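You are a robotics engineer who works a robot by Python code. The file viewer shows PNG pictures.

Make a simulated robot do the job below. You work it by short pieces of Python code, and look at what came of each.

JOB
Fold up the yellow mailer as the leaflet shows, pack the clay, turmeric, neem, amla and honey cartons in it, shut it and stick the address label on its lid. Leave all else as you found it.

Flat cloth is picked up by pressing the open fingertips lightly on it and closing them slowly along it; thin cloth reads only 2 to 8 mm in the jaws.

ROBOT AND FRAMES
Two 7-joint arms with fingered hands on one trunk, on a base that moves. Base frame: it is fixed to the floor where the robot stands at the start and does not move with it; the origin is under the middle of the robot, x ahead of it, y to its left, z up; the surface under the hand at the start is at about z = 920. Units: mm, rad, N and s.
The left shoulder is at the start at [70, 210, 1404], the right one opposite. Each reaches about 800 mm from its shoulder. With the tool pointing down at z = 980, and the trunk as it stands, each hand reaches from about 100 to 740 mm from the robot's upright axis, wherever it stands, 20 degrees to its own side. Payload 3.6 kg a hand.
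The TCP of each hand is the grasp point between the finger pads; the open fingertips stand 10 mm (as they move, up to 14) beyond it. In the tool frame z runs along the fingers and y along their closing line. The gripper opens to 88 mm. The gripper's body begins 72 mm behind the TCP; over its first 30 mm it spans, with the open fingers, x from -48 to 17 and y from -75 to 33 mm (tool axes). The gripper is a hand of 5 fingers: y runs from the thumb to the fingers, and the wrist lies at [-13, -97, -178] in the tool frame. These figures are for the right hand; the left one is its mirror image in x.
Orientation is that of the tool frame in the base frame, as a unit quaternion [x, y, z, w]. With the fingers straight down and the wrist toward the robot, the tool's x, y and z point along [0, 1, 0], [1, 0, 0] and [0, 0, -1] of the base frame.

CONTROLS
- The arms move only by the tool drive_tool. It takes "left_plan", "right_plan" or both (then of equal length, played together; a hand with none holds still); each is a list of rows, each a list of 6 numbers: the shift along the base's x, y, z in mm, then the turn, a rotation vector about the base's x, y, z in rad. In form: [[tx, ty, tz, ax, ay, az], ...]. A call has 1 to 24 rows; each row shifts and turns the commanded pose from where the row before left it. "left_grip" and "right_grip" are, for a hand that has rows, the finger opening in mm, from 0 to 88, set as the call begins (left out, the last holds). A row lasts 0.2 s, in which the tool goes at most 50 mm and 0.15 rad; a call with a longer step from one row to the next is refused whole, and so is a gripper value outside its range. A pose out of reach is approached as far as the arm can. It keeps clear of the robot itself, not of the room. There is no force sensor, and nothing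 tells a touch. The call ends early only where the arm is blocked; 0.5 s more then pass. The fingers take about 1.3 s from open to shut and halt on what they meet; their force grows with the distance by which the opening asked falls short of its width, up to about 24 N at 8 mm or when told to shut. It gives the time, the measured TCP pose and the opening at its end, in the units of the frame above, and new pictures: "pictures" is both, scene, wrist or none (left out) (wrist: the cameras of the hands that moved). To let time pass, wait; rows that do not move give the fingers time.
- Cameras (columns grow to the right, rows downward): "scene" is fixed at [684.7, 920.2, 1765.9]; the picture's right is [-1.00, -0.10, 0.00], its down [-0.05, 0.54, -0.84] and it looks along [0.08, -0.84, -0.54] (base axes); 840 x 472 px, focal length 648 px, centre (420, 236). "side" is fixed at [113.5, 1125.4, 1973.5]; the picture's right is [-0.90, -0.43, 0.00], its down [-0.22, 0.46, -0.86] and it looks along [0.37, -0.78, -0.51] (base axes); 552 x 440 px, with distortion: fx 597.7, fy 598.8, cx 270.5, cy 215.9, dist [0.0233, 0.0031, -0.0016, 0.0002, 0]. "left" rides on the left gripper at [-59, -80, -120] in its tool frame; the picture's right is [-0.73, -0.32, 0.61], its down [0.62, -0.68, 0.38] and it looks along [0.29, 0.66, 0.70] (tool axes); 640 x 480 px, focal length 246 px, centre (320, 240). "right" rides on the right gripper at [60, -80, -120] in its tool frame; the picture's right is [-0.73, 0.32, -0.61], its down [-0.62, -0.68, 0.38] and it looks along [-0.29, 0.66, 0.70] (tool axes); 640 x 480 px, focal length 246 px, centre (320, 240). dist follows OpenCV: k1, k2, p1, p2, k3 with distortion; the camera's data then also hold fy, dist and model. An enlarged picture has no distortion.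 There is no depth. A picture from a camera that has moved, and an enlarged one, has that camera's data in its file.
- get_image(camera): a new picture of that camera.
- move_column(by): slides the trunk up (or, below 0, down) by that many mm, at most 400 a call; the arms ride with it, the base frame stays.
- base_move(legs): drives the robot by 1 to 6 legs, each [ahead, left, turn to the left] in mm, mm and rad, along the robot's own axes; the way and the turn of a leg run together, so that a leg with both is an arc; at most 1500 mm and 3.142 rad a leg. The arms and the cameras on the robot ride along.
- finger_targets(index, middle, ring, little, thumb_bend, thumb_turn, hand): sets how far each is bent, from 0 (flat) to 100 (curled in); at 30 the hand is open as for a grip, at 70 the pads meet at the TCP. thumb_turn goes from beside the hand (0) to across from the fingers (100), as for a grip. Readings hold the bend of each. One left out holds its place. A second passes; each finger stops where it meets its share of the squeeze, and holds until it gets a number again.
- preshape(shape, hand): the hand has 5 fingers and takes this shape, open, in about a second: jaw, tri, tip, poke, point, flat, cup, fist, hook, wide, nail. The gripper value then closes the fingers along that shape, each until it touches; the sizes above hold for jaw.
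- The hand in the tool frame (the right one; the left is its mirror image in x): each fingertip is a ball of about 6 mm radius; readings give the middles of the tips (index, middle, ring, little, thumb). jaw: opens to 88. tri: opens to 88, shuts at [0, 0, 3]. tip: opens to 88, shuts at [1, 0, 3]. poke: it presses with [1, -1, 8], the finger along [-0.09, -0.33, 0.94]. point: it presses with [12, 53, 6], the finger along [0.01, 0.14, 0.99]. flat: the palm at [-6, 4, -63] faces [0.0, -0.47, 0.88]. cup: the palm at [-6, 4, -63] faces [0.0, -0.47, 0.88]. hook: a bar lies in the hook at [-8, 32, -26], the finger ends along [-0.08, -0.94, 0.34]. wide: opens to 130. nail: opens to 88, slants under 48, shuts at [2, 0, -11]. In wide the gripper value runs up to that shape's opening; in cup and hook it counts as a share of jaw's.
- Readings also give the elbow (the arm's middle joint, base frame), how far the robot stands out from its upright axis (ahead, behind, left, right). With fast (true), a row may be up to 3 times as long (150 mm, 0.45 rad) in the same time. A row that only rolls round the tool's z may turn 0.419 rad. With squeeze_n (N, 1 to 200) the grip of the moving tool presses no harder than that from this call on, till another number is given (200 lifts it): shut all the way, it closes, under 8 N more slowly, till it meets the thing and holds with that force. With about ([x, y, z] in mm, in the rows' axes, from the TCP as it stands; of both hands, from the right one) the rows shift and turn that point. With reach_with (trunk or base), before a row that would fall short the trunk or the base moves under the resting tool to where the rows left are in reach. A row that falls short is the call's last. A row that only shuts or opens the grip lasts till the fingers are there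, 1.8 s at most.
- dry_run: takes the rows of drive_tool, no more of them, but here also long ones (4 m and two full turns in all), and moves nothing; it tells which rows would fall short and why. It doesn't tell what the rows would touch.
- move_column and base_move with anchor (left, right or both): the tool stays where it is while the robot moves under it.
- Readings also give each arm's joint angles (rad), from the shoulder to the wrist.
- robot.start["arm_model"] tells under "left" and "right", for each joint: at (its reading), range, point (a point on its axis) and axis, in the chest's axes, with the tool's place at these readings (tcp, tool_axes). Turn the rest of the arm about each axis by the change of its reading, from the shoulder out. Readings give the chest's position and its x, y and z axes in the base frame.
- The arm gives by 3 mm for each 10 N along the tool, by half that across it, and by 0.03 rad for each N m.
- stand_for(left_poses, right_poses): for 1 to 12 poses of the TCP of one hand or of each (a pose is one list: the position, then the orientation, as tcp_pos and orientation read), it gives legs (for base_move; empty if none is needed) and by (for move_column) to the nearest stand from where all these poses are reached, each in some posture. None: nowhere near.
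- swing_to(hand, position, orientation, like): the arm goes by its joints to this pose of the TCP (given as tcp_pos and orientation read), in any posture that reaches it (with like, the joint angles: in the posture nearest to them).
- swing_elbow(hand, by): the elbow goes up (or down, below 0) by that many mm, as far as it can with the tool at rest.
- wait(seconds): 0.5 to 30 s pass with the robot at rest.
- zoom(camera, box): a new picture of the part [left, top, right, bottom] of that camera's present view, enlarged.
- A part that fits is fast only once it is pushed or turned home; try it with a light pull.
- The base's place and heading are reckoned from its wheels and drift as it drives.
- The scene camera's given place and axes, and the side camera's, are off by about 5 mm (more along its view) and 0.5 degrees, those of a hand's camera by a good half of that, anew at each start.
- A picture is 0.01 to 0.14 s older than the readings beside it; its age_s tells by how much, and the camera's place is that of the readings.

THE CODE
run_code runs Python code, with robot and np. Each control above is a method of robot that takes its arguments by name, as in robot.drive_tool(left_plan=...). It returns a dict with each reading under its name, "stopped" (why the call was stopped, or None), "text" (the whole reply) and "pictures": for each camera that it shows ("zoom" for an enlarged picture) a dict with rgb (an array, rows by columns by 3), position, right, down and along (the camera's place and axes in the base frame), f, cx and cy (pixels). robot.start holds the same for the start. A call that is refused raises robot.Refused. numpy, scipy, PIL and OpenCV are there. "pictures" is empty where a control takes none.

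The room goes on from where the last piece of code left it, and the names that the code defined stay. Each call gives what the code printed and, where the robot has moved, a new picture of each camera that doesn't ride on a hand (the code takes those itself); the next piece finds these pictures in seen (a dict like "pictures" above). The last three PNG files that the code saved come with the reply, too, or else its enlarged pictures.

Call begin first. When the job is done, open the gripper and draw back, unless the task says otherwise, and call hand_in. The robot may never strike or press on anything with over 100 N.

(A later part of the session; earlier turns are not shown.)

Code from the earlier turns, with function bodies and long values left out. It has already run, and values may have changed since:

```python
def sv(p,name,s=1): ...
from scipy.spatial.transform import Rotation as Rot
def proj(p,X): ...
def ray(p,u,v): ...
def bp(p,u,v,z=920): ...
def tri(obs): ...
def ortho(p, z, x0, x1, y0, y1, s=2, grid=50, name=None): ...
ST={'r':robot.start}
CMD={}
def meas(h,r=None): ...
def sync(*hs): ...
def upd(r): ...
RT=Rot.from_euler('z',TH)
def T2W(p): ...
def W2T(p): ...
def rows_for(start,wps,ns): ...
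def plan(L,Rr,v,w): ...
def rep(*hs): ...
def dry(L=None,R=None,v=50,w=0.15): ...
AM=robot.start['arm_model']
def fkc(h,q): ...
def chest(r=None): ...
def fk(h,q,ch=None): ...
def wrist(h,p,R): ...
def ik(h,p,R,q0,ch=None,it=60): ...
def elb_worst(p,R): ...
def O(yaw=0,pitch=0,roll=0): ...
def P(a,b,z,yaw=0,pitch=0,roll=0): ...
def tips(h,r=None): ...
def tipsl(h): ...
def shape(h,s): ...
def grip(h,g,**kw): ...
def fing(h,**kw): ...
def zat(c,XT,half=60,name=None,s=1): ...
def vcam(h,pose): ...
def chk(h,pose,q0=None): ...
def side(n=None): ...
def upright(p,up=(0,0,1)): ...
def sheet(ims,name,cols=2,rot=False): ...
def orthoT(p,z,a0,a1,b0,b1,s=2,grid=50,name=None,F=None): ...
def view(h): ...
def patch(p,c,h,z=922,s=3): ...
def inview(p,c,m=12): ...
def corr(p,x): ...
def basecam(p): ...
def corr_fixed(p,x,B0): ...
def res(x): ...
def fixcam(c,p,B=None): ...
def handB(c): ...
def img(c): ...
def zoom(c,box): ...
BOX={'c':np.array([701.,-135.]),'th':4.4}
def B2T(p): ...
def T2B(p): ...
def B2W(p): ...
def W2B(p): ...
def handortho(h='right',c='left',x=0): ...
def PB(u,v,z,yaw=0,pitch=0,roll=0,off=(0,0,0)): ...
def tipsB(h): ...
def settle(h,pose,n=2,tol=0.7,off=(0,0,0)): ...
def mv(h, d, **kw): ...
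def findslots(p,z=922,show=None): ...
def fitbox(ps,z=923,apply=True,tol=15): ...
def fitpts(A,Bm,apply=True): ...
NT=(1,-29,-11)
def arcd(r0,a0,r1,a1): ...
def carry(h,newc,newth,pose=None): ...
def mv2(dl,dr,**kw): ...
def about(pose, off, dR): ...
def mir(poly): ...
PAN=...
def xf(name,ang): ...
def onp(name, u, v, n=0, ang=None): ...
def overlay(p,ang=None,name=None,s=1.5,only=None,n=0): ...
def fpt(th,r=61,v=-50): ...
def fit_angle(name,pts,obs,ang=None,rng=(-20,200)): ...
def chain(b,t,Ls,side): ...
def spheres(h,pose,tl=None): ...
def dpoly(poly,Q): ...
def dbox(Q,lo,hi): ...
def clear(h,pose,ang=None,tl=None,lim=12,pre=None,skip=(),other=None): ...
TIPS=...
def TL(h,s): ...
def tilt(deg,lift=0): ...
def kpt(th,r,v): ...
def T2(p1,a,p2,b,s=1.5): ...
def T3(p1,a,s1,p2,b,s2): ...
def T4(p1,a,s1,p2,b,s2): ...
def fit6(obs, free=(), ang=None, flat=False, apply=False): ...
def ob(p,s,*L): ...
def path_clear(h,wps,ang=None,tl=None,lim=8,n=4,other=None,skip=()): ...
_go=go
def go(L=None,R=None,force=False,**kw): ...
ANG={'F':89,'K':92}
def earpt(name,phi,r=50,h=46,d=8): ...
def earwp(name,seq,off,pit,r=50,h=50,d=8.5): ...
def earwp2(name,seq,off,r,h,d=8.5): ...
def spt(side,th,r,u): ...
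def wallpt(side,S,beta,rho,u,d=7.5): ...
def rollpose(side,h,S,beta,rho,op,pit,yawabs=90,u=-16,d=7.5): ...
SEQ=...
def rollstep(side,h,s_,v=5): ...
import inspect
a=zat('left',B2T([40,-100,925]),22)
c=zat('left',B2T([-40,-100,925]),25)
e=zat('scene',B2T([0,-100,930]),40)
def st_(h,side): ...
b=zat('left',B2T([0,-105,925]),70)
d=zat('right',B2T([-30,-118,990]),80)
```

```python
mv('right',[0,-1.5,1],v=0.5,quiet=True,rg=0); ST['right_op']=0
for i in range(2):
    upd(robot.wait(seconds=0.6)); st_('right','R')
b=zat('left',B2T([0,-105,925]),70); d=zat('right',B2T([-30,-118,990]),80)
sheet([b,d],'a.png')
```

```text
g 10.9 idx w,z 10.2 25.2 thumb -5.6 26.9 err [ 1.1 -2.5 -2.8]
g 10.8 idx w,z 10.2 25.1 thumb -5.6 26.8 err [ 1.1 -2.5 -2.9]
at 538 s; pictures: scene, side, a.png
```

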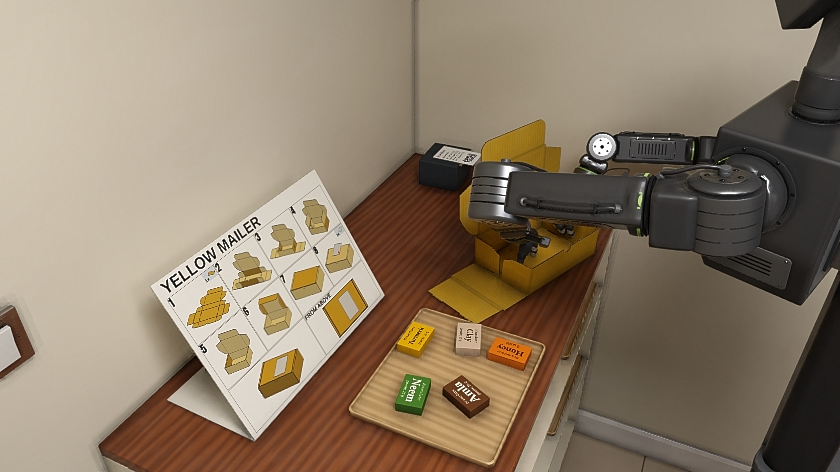

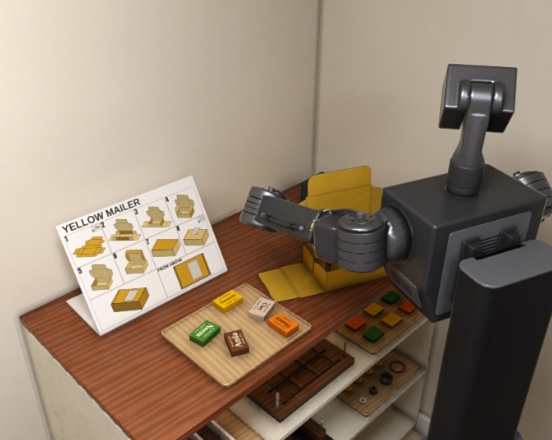

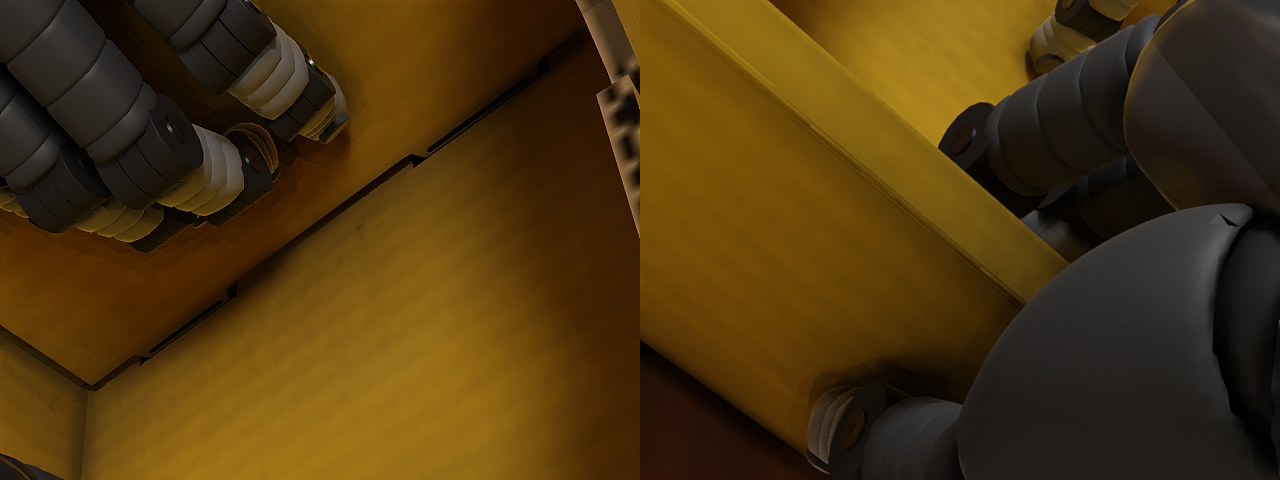

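```python
mv('right',[1,-2.5,-5.5],v=1.5,quiet=True); upd(robot.wait(seconds=0.5)); st_('right','R')
a=zat('left',B2T([0,-111,925]),60)
mv('right',[0,0,2],v=1.5,quiet=True)
grip('right',20); upd(robot.wait(seconds=0.5)); st_('right','R')
b=zat('left',B2T([0,-111,925]),60)
grip('right',45); upd(robot.wait(seconds=0.5)); st_('right','R'); ST['right_op']=45
c=zat('left',B2T([0,-111,925]),60); d=zat('right',B2T([-30,-118,990]),80)
sheet([a,b,c,d],'a.png')
```

```text
g 8.0 idx w,z 8.2 25.0 thumb -8.1 27.4 err [-1.1 -1.7  2.6]
g 19.5 idx w,z 17.9 22.3 thumb -15.3 24.3 err [-0.4 -0.9 -1.1]
g 43.6 idx w,z 28.7 21.2 thumb -27.6 24.4 err [-0.3 -1.  -1.2]
at 544 s; pictures: scene, side, a.png
```

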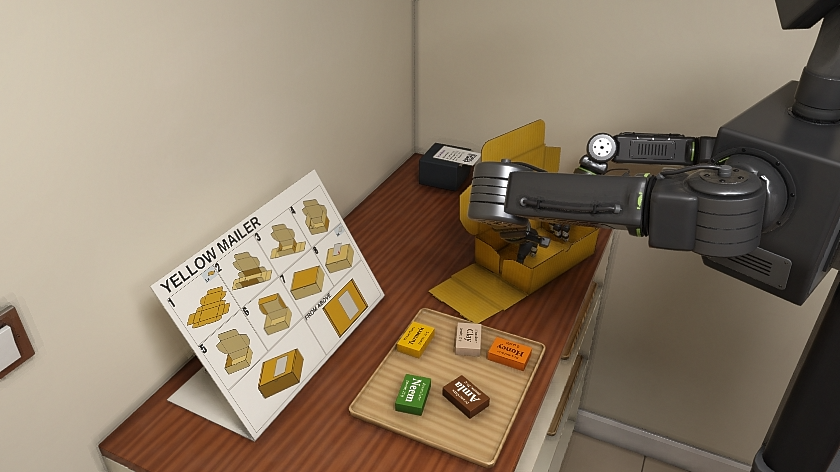

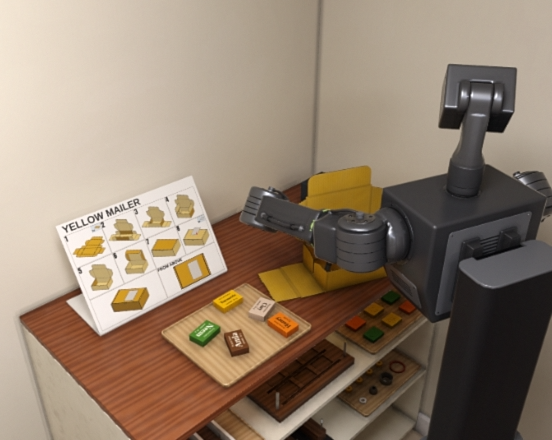

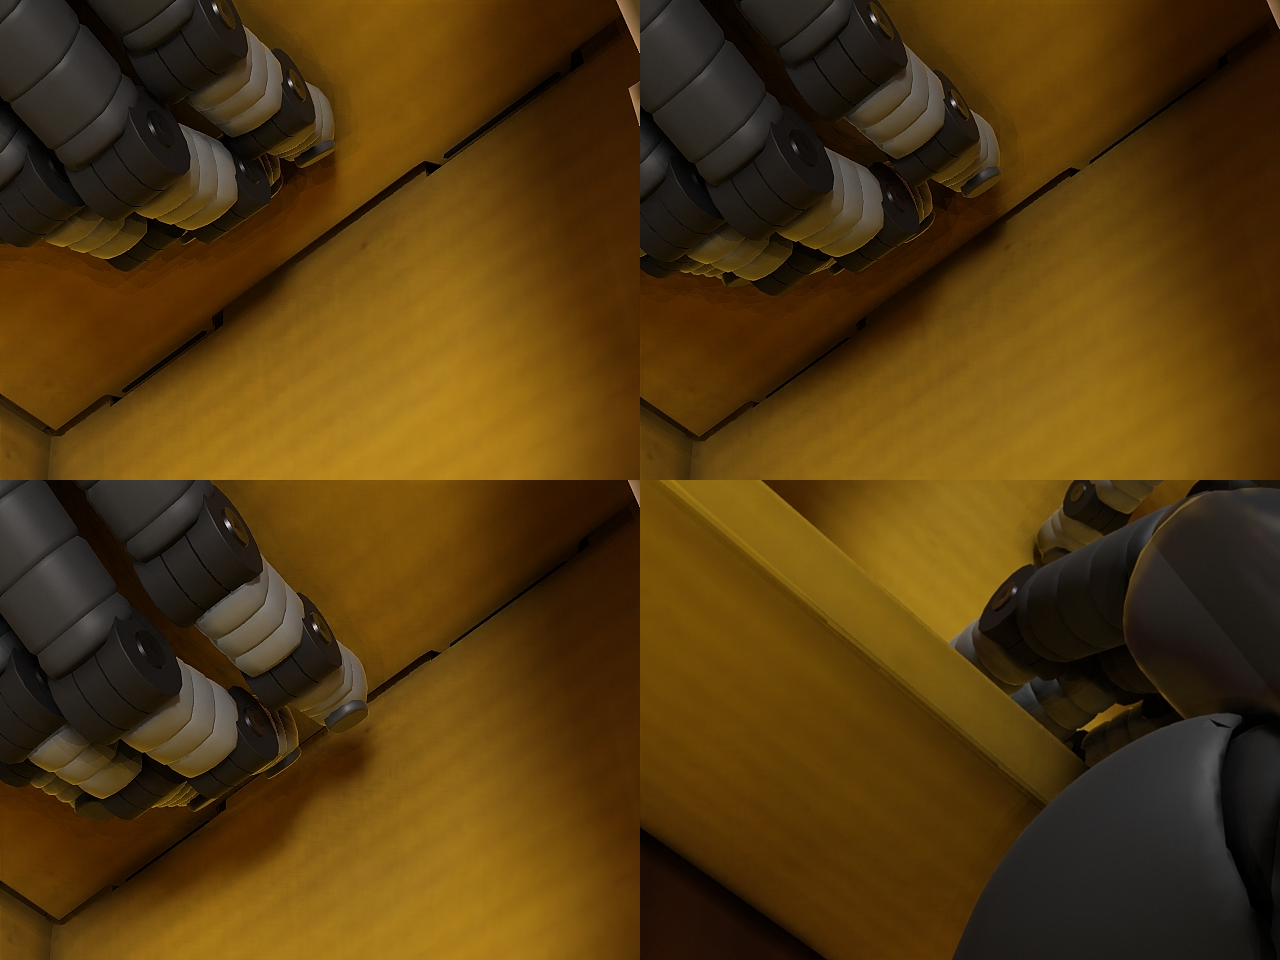

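```python
ANG.update({'SR':90,'TR':90,'IR':90})
mv('right',[0,0,85],v=20,quiet=True)
print(NT)
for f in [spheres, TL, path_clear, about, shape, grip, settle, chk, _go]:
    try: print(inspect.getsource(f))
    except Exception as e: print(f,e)
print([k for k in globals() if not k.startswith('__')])
```

```text
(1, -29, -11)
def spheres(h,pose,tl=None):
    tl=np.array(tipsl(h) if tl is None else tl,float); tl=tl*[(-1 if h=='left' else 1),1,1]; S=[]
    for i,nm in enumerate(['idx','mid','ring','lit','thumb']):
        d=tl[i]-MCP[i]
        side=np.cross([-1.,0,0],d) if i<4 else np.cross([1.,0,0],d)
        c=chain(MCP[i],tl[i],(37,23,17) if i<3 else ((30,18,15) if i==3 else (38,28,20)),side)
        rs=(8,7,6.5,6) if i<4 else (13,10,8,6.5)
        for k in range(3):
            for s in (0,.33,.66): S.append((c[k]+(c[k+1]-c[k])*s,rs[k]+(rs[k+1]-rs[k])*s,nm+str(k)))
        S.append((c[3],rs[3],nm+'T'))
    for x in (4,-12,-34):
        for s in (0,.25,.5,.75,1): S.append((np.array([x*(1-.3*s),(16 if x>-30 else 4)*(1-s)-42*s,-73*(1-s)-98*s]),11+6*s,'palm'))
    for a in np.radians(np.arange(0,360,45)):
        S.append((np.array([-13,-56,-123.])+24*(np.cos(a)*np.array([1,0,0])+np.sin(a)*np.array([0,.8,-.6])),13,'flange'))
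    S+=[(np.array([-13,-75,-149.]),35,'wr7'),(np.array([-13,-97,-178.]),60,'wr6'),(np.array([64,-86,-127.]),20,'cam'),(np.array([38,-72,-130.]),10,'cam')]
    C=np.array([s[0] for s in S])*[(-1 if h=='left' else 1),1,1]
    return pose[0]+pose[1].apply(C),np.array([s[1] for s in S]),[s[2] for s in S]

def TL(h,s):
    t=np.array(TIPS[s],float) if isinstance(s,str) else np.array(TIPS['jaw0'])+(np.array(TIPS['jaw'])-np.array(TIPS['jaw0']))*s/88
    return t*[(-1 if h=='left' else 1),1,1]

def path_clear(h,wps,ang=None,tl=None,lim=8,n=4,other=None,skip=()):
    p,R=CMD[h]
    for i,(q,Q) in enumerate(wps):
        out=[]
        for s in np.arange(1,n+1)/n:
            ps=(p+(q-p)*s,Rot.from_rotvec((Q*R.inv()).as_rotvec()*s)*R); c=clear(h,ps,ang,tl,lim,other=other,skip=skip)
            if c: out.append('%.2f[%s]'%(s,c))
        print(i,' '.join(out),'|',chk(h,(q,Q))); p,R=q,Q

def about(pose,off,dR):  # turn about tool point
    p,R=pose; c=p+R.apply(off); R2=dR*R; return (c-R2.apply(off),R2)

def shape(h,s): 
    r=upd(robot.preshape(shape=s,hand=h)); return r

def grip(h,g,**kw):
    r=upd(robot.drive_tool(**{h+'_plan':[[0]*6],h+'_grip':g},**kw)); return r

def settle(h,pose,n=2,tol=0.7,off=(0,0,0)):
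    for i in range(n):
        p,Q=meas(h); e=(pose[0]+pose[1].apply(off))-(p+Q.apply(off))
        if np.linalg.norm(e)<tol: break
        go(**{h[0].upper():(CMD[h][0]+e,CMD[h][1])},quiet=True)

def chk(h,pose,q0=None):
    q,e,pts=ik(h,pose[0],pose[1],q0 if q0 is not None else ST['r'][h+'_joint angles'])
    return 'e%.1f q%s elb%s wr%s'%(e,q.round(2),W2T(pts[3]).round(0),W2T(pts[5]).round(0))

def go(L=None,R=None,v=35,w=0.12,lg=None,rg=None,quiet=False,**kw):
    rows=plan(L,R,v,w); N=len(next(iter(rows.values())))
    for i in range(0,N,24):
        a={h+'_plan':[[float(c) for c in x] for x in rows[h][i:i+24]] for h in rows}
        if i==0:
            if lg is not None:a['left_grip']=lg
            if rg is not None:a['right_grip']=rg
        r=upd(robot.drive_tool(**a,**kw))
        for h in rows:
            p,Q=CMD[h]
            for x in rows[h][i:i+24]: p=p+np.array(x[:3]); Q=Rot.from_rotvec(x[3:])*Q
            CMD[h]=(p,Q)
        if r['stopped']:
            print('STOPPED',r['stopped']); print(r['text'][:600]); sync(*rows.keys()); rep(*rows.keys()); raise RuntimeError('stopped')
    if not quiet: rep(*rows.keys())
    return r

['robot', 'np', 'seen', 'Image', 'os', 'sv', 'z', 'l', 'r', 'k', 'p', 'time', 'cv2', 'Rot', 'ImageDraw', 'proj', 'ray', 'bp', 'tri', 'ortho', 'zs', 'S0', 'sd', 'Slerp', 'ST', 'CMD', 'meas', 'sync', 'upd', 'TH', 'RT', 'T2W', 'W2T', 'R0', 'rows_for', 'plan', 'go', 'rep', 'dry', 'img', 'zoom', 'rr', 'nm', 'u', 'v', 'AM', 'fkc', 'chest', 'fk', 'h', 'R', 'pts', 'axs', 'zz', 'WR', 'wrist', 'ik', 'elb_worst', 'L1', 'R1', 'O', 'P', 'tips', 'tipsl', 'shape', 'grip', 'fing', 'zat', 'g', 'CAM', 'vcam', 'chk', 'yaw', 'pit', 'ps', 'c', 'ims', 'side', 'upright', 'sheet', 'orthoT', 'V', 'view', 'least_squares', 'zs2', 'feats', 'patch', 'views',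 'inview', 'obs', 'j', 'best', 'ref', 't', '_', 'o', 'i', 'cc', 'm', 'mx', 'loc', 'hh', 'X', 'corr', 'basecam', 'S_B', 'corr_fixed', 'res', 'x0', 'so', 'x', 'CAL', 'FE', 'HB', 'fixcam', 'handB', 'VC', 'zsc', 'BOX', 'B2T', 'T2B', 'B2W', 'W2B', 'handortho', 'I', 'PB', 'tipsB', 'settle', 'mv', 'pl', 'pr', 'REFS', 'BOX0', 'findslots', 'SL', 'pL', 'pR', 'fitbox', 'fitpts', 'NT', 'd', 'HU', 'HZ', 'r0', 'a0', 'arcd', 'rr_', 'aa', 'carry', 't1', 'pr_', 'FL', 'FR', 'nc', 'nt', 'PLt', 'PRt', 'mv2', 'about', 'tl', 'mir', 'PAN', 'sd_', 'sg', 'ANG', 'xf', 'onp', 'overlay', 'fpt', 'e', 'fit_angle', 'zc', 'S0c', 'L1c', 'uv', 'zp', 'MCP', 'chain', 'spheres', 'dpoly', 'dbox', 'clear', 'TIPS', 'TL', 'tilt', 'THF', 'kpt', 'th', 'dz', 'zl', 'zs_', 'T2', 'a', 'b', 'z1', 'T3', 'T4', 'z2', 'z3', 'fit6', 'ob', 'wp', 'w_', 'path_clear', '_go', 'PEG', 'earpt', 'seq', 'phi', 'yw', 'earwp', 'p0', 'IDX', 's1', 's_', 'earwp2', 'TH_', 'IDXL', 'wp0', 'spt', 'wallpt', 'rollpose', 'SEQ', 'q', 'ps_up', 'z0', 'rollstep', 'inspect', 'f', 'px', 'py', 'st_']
at 545 s; pictures: scene, side
```

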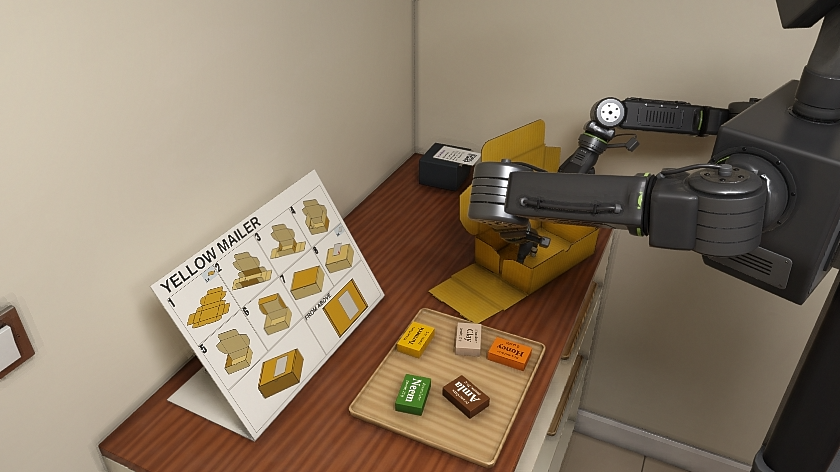

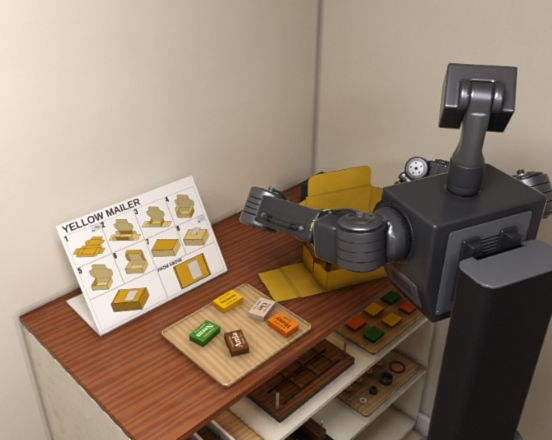

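```python
import linecache
fn=spt.__code__.co_filename; print(fn)
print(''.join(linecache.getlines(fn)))
print('-----'); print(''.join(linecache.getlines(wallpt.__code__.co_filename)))
print('-----'); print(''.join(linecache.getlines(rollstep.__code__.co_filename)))
print(TIPS)
q=ST['r']['left_joint angles']
for s in SEQ:
    ps,a=rollpose('L','left',*s); q,e,pts=ik('left',*ps,q); print(s,round(e,1),q.round(2),W2T(pts[3]).round(0))
print(AM['left'] if isinstance(AM,dict) else AM)
```

```text
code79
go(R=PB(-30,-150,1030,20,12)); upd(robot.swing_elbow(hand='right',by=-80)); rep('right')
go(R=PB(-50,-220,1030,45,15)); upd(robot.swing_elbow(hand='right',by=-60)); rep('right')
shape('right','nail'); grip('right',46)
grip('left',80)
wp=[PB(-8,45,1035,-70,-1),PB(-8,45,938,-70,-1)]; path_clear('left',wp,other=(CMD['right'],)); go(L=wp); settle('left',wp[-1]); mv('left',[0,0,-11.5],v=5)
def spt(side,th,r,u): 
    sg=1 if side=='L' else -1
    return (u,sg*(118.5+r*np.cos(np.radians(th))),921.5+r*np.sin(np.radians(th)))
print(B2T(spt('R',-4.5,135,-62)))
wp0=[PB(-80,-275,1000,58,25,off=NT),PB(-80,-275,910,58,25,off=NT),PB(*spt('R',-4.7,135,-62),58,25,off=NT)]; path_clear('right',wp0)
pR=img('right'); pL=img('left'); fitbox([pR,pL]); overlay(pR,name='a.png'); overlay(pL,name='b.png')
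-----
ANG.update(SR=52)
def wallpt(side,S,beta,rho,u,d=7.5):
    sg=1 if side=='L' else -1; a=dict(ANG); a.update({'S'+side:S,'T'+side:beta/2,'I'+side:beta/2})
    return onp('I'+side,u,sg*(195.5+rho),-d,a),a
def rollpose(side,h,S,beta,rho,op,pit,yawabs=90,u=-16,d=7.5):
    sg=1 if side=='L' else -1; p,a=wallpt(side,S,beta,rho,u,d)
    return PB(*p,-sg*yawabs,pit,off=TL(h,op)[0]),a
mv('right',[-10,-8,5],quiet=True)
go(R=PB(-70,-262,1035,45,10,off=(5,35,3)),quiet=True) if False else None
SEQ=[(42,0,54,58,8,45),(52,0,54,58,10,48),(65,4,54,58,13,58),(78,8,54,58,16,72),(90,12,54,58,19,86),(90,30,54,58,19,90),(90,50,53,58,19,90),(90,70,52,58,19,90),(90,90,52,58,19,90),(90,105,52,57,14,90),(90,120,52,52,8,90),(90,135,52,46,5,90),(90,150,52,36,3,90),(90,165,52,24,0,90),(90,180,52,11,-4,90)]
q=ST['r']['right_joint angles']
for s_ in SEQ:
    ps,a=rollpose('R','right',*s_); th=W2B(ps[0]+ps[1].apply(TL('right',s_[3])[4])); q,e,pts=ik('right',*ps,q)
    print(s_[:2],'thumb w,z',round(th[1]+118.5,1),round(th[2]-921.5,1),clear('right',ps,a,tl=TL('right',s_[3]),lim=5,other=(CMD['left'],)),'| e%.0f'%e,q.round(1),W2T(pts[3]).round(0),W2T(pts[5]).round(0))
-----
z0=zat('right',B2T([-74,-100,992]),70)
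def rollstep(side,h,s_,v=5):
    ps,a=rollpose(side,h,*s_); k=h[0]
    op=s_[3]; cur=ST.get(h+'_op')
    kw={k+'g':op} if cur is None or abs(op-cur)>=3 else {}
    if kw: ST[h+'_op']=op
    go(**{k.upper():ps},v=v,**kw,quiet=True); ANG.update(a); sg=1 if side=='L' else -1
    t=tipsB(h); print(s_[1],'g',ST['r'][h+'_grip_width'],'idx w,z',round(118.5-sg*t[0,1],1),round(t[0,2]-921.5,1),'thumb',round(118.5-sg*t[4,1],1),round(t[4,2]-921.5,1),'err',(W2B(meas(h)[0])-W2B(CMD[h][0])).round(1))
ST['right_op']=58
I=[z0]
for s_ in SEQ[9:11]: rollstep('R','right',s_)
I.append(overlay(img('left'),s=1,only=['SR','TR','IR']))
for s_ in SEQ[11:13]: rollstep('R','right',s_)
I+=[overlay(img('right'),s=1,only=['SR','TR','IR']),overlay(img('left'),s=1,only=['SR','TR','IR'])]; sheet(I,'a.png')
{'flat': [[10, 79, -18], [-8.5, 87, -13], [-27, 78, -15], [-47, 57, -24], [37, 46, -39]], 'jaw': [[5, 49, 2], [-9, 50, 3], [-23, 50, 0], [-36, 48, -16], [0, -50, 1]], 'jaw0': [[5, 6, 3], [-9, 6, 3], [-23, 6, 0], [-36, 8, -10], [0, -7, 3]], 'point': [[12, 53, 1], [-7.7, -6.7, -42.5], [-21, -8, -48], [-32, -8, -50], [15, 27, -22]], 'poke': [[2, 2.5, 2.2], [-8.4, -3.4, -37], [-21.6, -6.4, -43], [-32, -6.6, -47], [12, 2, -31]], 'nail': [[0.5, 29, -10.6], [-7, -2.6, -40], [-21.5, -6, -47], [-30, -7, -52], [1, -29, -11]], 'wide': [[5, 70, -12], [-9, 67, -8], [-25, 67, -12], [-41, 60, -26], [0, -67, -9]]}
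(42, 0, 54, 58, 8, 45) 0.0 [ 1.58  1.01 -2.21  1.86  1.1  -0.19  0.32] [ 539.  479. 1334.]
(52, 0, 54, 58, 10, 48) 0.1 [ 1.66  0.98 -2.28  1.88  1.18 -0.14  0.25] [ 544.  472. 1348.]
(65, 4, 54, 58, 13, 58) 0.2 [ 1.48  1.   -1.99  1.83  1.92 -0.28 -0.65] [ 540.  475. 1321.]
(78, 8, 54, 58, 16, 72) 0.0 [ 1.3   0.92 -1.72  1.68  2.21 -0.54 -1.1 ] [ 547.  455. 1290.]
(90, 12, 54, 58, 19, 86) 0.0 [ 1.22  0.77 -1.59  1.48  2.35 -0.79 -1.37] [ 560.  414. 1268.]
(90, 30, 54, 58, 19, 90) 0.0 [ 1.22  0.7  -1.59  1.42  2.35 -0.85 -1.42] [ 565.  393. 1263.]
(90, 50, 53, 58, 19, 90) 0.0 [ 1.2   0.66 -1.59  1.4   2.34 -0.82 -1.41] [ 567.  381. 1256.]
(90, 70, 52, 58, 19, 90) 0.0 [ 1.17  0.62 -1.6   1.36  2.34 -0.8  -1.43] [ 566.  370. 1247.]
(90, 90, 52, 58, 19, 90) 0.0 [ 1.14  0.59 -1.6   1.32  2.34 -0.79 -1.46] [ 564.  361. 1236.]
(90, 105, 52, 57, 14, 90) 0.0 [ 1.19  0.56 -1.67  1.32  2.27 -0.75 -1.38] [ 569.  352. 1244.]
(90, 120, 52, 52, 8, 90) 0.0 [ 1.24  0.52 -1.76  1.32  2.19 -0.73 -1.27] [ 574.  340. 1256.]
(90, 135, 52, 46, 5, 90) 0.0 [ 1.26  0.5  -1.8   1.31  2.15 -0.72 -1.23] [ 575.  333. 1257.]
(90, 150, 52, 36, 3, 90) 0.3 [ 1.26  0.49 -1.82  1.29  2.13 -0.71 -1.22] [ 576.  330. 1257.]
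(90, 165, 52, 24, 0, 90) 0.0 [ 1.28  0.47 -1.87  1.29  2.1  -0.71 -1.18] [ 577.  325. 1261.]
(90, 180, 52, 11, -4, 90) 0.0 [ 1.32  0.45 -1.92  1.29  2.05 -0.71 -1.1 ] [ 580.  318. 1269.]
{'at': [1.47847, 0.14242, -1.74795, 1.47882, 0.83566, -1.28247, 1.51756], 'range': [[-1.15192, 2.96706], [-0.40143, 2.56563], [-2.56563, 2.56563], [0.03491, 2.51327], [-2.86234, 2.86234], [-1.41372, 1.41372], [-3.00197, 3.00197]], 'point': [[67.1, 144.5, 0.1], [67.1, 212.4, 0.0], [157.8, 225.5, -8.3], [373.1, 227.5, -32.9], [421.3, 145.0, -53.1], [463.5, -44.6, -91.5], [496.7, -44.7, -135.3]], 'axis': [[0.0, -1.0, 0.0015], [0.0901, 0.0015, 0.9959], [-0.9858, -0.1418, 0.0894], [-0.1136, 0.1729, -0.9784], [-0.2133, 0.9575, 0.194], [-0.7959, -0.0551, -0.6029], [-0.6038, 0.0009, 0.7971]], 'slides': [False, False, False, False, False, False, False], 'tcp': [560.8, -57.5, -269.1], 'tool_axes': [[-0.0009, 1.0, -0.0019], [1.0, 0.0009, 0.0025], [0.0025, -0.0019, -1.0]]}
at 545 s; pictures: none, as the robot has not moved
```

```python
mv('left',[0,0,110],v=25,quiet=True)
NTL=(-1,-29,-11)
wl=[PB(-40,150,1060,-55,12), PB(-110,235,1030,-25,25,off=NTL)]
path_clear('left',wl,other=(CMD['right'],),lim=15)
go(L=wl)
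wr=[PB(-45,-90,1035,45,0),PB(-77,-45,1025,0,0)]
path_clear('right',wr,other=(CMD['left'],),lim=15)
go(R=wr,rg=40); ST['right_op']=40
shape('left','nail'); grip('left',46)
pR=img('right'); pL=img('left'); sheet([overlay(pR,s=1),overlay(pL,s=1)],'a.png')
```

```text
0  | e0.0 q[ 1.62  0.89 -2.08  1.99  1.1  -0.28  0.35] elb[ 560.  445. 1344.] wr[ 615.  188. 1214.]
1  | e0.1 q[ 1.03  1.23 -1.74  2.26 -0.3  -0.62  1.55] elb[ 481.  532. 1277.] wr[ 520.  270. 1153.]
L t550 T [ 617.7  139.9 1033.7] err [-2.  -0.1  1.4] rot [-0.1 -0.1 -0.1] g 78.6 elbT [ 453.  538. 1255.] q [ 0.63  1.22 -1.33  2.25 -0.22 -0.58  1.36]
0  | e0.0 q[ 0.69  0.96 -1.01  2.06  0.9  -0.98  0.28] elb[ 192. -356. 1215.] wr[ 445. -210. 1213.]
1  | e46.2 q[ 1.06  0.87 -1.6   2.17  0.43 -1.22  1.53] elb[ 251. -355. 1249.] wr[ 427. -128. 1191.]
R t554 T [ 519.4 -108.8 1025.4] err [ 0.9 -0.8  0.4] rot [ 0.2 -0.  -0.1] g 39.7 elbT [ 312. -337. 1295.] q [ 1.36  0.7  -1.91  2.21  0.48 -1.41  1.81]
at 557 s; pictures: scene, side, a.png
```

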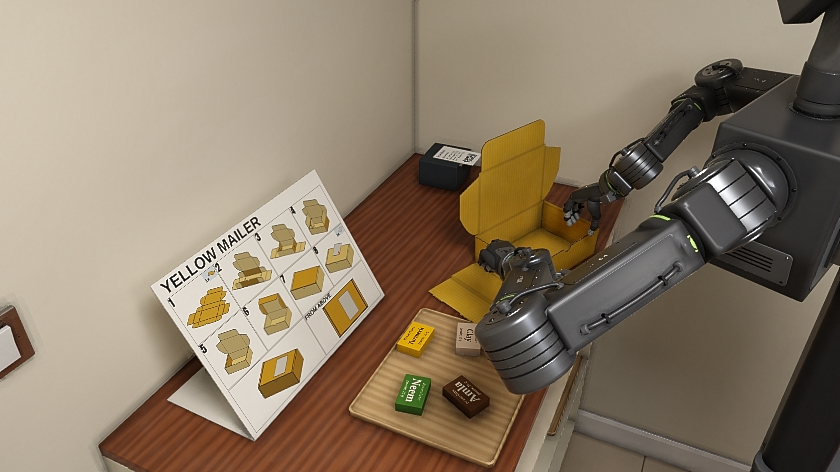

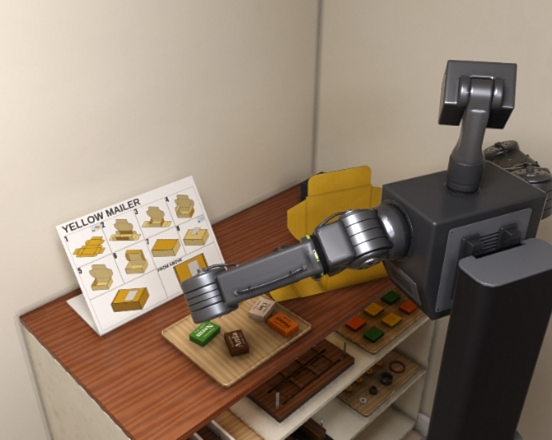

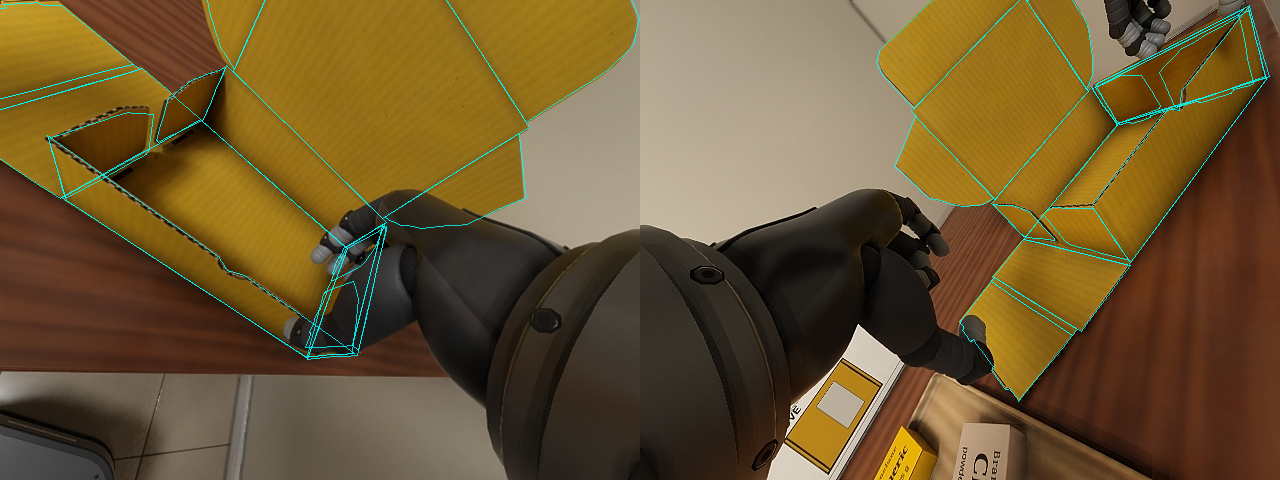

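```python
g0=PB(-77,-45,972,0,4); print(clear('right',g0,tl=TL('right',40)),chk('right',g0))
go(R=g0,v=20); settle('right',g0)
grip('right',0,squeeze_n=14); upd(robot.wait(seconds=0.5)); print(ST['r']['right_grip_width'])
G0=CMD['right']
def tiltpt(Q,phi):
    Q=np.asarray(Q,float); c=np.array([78.5,0,920]); return Rot.from_euler('y',phi,degrees=True).apply(Q-c)+c
print(tiltpt([-75,240,921.5],14))
pB=W2B(G0[0]); go(R=[(B2W(tiltpt(pB,ph)),G0[1]) for ph in (3,6,9,12,14)],v=5)
upd(robot.wait(seconds=0.5))
pL=zat('left',B2T([-70,200,950]),130); sheet([pL,img('right')],'a.png')
```

```text
e0.1 q[ 1.24  0.66 -1.99  2.11  0.26 -1.37  1.89] elb[ 313. -325. 1261.] wr[ 413.  -77. 1143.]
R t558 T [ 520.6 -109.3  972.3] err [ 2.1 -1.4  0.3] rot [ 0.  -0.2  0.1] g 39.8 elbT [ 321. -324. 1269.] q [ 1.29  0.63 -2.05  2.11  0.28 -1.36  1.94]
0.0
[-70.08 240.   958.59]
R t564 T [ 534.5 -114.8 1008.4] err [ 0.9 -2.7  0.1] rot [-0.1  0.1  0.1] g 0.0 elbT [ 324. -329. 1292.] q [ 1.38  0.65 -2.    2.15  0.38 -1.37  1.88]
at 565 s; pictures: scene, side, a.png
```

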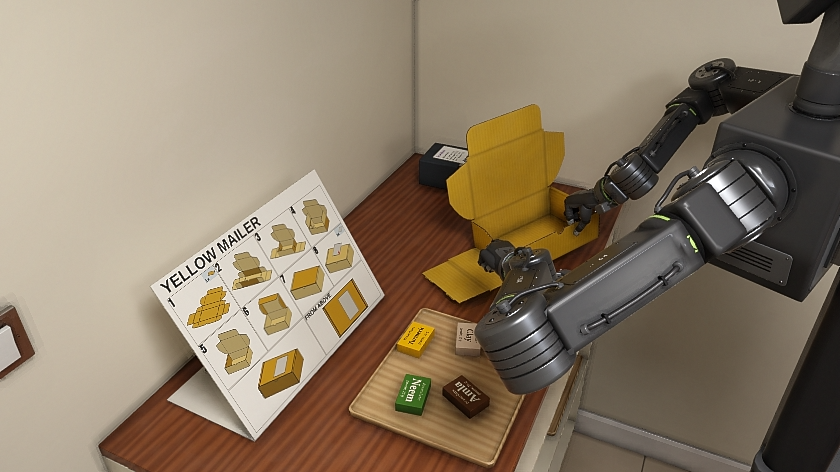

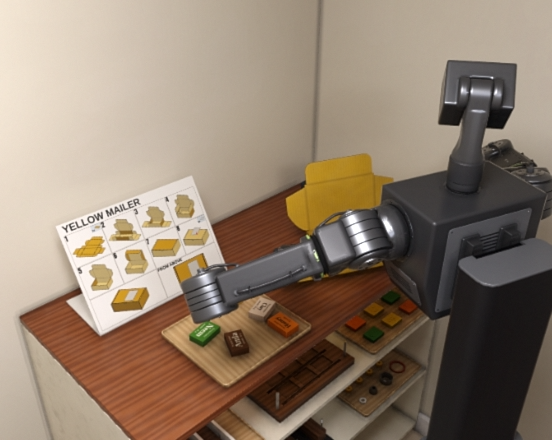

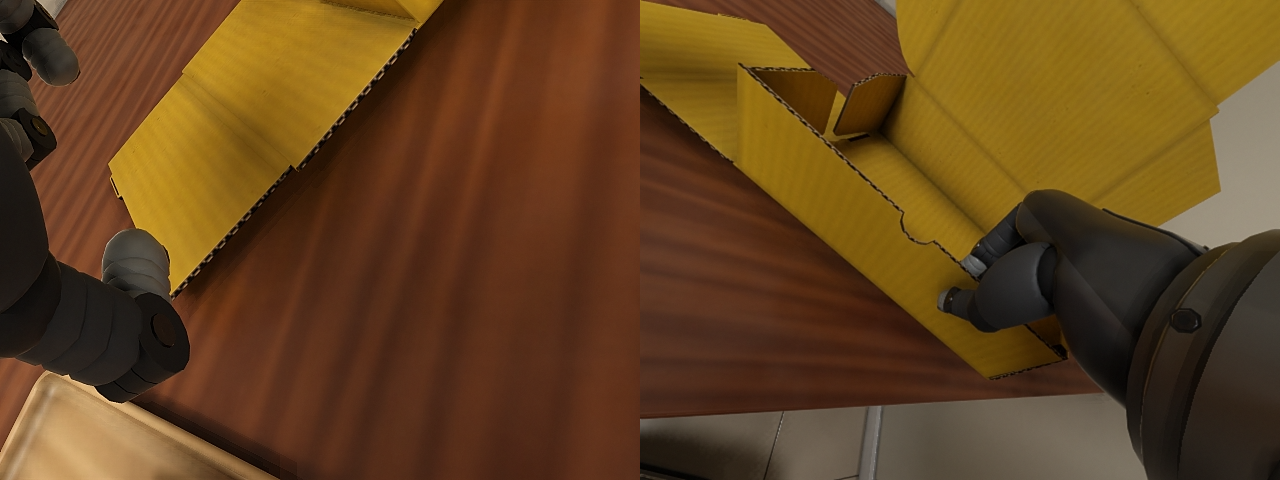

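```python
zs=zat('scene',B2T([-40,220,945]),60); sv(zs,'a.png',1)
for nm_,Q in (('corner',[-75,264,921.5]),('step',[-75,195,921.5]),('hinge',[-77,118.5,921.5])):
    X=B2W(tiltpt(Q,14)); print(nm_,np.round(proj(zs,X)),np.round(proj(pL,X)))
```

```text
corner [397. 317.] [179. 392.]
step [565. 215.] [315. 215.]
hinge [745. 111.] [457.  35.]
at 565 s; pictures: a.png
```

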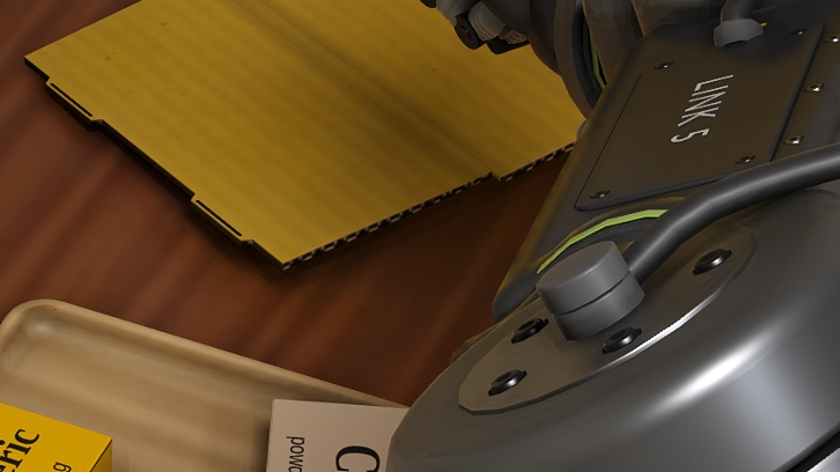

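```python
print('front corner',T3(zs,(283,265),1,pL,(171,295),1)); print('step',T3(zs,(494,174),1,pL,(294,167),1)); print('back corner',T3(zs,(25,57),1,pL,(108,166),1))
pR=img('right'); z2=zat('scene',B2T([0,0,960]),110); sheet([z2,pR],'a.png')
```

```text
front corner (array([-12.2, 251.1, 935.3]), [0.3, 0.3])
step (array([-29.4, 180.2, 941.8]), [0.3, 0.3])
back corner (array([123.2, 231.5, 924.3]), [0.8, 0.8])
at 565 s; pictures: a.png
```

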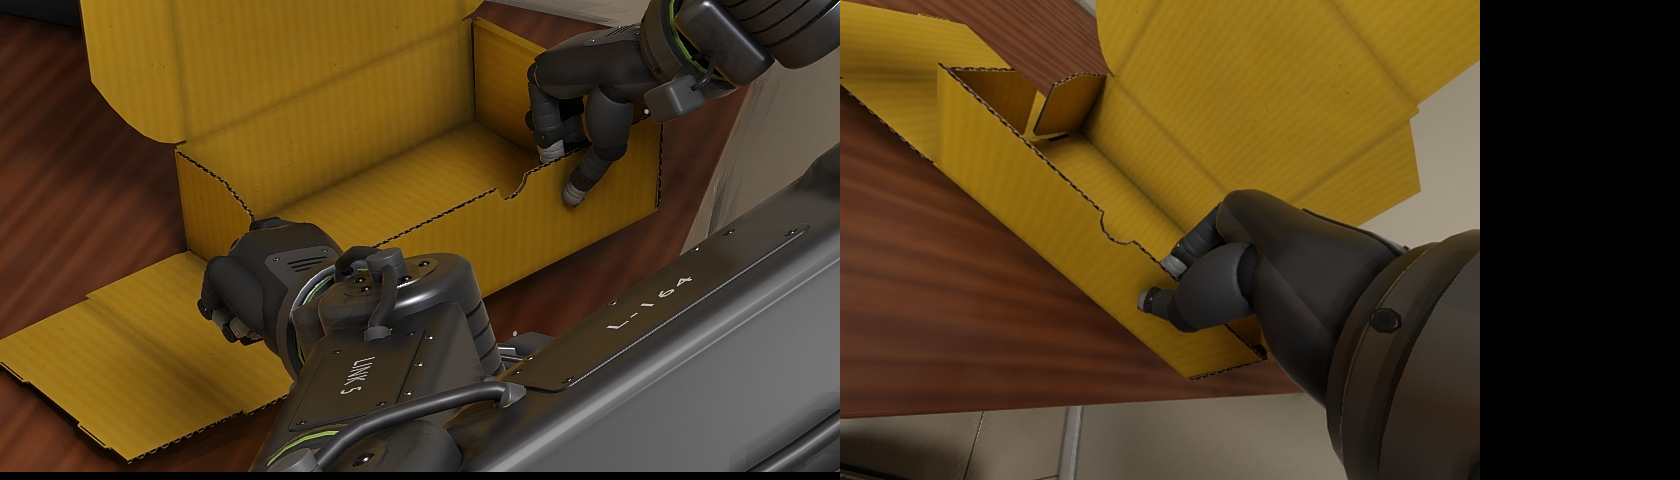

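```python
print({k:(np.round(v[0],1) if v[0] is not None and not isinstance(v[0],str) else v[0]) for k,v in PAN.items()}); 
for k in ('F','K','SL','IL','lid','tuck','wL'): print(k,np.round(PAN[k][3],1).tolist())
o=ob(pR,1,('F',-77,-117,-1.5,348,378),('F',-147,117,0,98,65),('F',-77,117,-1.5,96,163),('K',147,117,0,272,75))+ob(z2,1,('K',147,117,0,177,147),('K',77,117,0,187,250),('F',-77,-118,-1.5,657,209))
o+=ob(zs,1,('IL',-75,264,1.5,283,265),('IL',75,264,1.5,25,57))+ob(pL,1,('IL',-75,264,1.5,171,295))
x=fit6(o,free=('SL',))
```

```text
{'base': None, 'F': 'base', 'K': 'base', 'lid': 'K', 'tuck': 'lid', 'eFL': 'F', 'eKL': 'K', 'SL': 'base', 'TL': 'SL', 'IL': 'TL', 'wL': 'lid', 'eFR': 'F', 'eKR': 'K', 'SR': 'base', 'TR': 'SR', 'IR': 'TR', 'wR': 'lid'}
F [[-77.0, -115.5], [-147.0, -115.5], [-147.0, -10.0], [-137.0, 0.0], [-147.0, 10.0], [-147.0, 115.5], [-77.0, 115.5]]
K [[77.0, -115.5], [148.0, -115.5], [148.0, 115.5], [77.0, 115.5]]
SL [[-78.0, 118.5], [-78.0, 188.5], [78.0, 188.5], [78.0, 118.5]]
IL [[-74.0, 195.5], [-70.0, 264.0], [-56.0, 264.0], [-53.0, 267.5], [-27.0, 267.5], [-25.0, 264.0], [25.0, 264.0], [27.0, 267.5], [53.0, 267.5], [56.0, 264.0], [70.0, 264.0], [74.0, 195.5]]
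lid [[148, -108], [298, -108], [298, 108], [148, 108]]
tuck [[298, -103], [345, -103], [358, -98], [364, -85], [364, 85], [358, 98], [345, 103], [298, 103]]
wL [[151, 108], [157, 126], [175, 146], [215, 169], [270, 169], [291, 108]]
shift [ 16.2 -19.7  28. ] rpy [-4.4  5.6 -9.3] {'SL': -0.4} res [3.7 3.9 1.9 1.2 3.6 1.  1.7 2.4 3.4 2.6]
at 565 s; pictures: none, as the robot has not moved
```

```python
grip('right',0,squeeze_n=24)
ax=(B2W([1,0,0])-B2W([0,0,0]))
p1=about(CMD['right'],(0,0,3),Rot.from_rotvec(ax*np.radians(10)))
p2=about(p1,(0,0,3),Rot.from_euler('z',5,degrees=True))
print(chk('right',p2))
go(R=[p1,p2],v=5,w=0.04); upd(robot.wait(seconds=0.5))
pL=zat('left',B2T([-50,200,950]),130); zs=zat('scene',B2T([0,100,960]),130); pR=img('right'); sheet([pL,zs,pR],'a.png')
```

```text
e0.0 q[ 1.36  0.79 -2.01  2.17  0.28 -1.1   1.89] elb[ 287. -352. 1295.] wr[ 417. -119. 1174.]
R t567 T [ 534.1 -115.  1007.9] err [ 0.7 -2.3 -0.4] rot [-0.   0.1 -0. ] g 0.0 elbT [ 287. -354. 1292.] q [ 1.34  0.79 -1.99  2.17  0.28 -1.11  1.88]
at 568 s; pictures: scene, side, a.png
```

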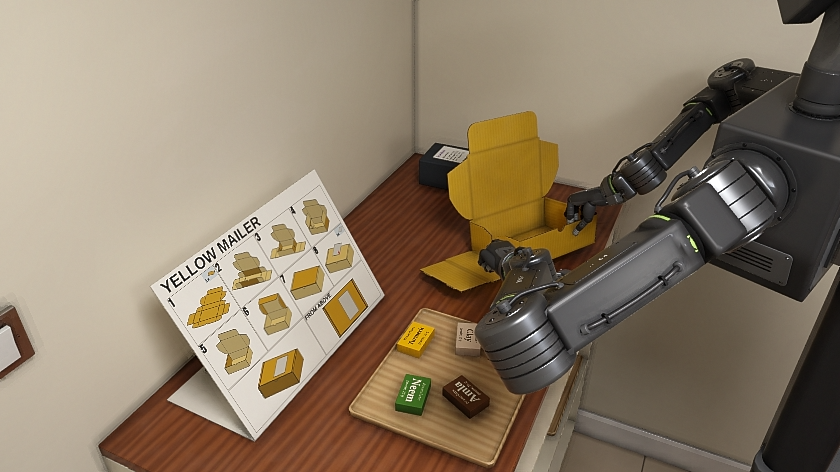

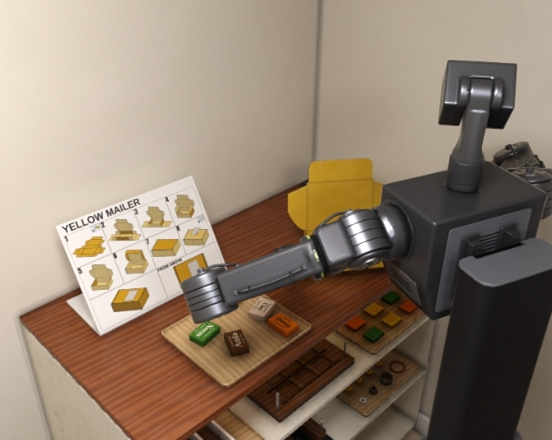

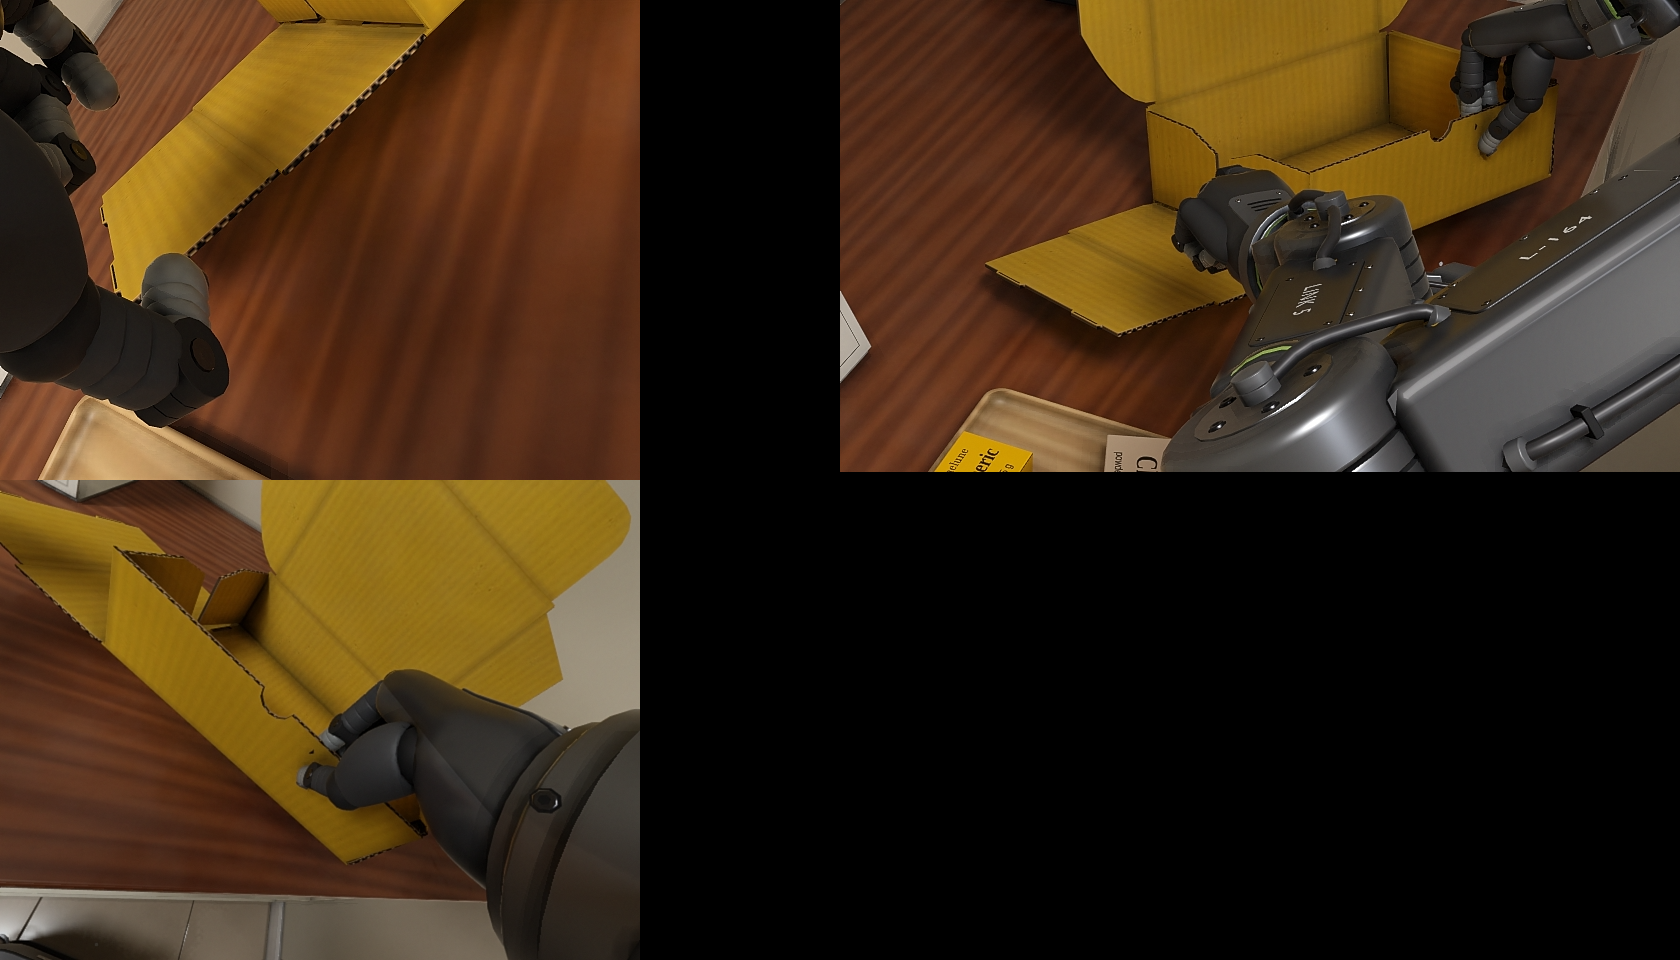

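```python
o=ob(pR,1,('F',-77,-117,-1.5,347,383),('F',-147,116,0,115,67),('K',147,116,0,272,93))+ob(zs,1,('K',147,116,0,308,106),('F',-147,116,0,471,172),('F',-77,-118,-1.5,712,176),('IL',-70,264,1.5,278,333),('IL',70,264,1.5,147,265))
o+=ob(pL,1,('IL',-74,195.5,1.5,281,171),('IL',70,264,1.5,103,196))
x=fit6(o,free=('SL',))
Rr=Rot.from_euler('xyz',x[3:6],degrees=True); c0=np.array([0,0,921.5])
fw=lambda Q: Rr.apply(np.asarray(Q,float)-c0)+c0+x[:3]; inv=lambda Q: Rr.inv().apply(np.asarray(Q,float)-c0-x[:3])+c0
A_=dict(ANG,SL=x[6])
for Q in ([-70,264],[70,264],[-60,250]): print(fw(onp('IL',*Q,0,A_)).round(1))
for Q in ([78,-118,920],[78,118,920],[-78,-118,920],[-78,118,920]): print(fw(Q).round(1))
```

```text
shift [12.2 -6.7 24.8] rpy [ 4.  11.1 -5.1] {'SL': -0.0} res [2.2 3.1 1.8 1.8 1.1 0.4 2.9 1.3 3.2 1. ]
[-29.3 261.4 978. ]
[107.5 249.2 950.9]
[-21.  246.6 975.1]
[  76.1 -130.5  921.7]
[100.1 103.7 938. ]
[ -76.4 -116.9  951.8]
[-52.3 117.3 968.1]
at 568 s; pictures: none, as the robot has not moved
```

```python
def rigidW(x):  # world transform (R,t) of the fitted pose relative to the flat BOX
    Rb=Rot.from_euler('z',BOX['th'],degrees=True); Rw=RT*Rb if isinstance(RT,Rot) else None
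    return Rw
# world pose of box now
def boxR(): 
    o=B2W([0,0,0]); return Rot.from_matrix(np.c_[B2W([1,0,0])-o,B2W([0,1,0])-o,B2W([0,0,1])-o])
Rnow=boxR()*Rr; tnow=B2W(fw(c0))
corner=fw([78,-118,920]); cflat=corner-Rot.from_euler('z',x[5],degrees=True).apply([78,-118,0]); 
newc=B2T([cflat[0],cflat[1],0])[:2]; BOX['c']=newc; BOX['th']+=x[5]; print(BOX)
Rfl=boxR(); tfl=B2W(c0)
pre=lambda Bq: Rnow.inv().apply(B2W(Bq)-tnow)+c0
DOWN=(Rfl.apply(Rnow.inv().apply(CMD['right'][0]-tnow))+tfl, Rfl*Rnow.inv()*CMD['right'][1]); print(W2B(DOWN[0]),W2B(CMD['right'][0]),chk('right',DOWN))
print('corner now',W2B(Rnow.apply(np.array([-70,264,921.5])-c0)+tnow))
wl=[PB(-90,290,1010,-50,25,off=NTL),PB(-85,282,972,-50,25,off=NTL),PB(-75,272,962,-50,25,off=NTL),PB(-52,247,959,-50,25,off=NTL)]
for w_ in wl: print(clear('left',w_,pre=pre,lim=14,other=(CMD['right'],)),chk('left',w_))
```

```text
{'c': array([ 612.79, -105.9 ]), 'th': np.float64(-28.259643225049807)}
[-80.74 -39.71 971.62] [ -66.74  -43.54 1008.26] e0.0 q[ 1.19  0.7  -2.06  2.13 -0.06 -1.31  1.97] elb[ 297. -331. 1251.] wr[ 384.  -85. 1119.]
corner now [-61.74 262.95 978.09]
 e0.0 q[ 1.3   1.14 -1.96  1.72  0.04  0.31  1.11] elb[ 510.  511. 1304.] wr[ 657.  324. 1133.]
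tray:thumbT=8 e0.0 q[ 1.05  1.07 -1.73  1.61 -0.09  0.33  1.15] elb[ 508.  499. 1265.] wr[ 658.  315. 1095.]
IL:idxT=7 tray:thumb2=2 e0.0 q[ 1.02  1.02 -1.71  1.56 -0.09  0.32  1.15] elb[ 514.  487. 1255.] wr[ 662.  301. 1085.]
IL:thumb1=-1 e0.0 q[ 1.08  0.92 -1.77  1.51 -0.01  0.28  1.11] elb[ 531.  461. 1252.] wr[ 670.  268. 1082.]
at 568 s; pictures: none, as the robot has not moved
```

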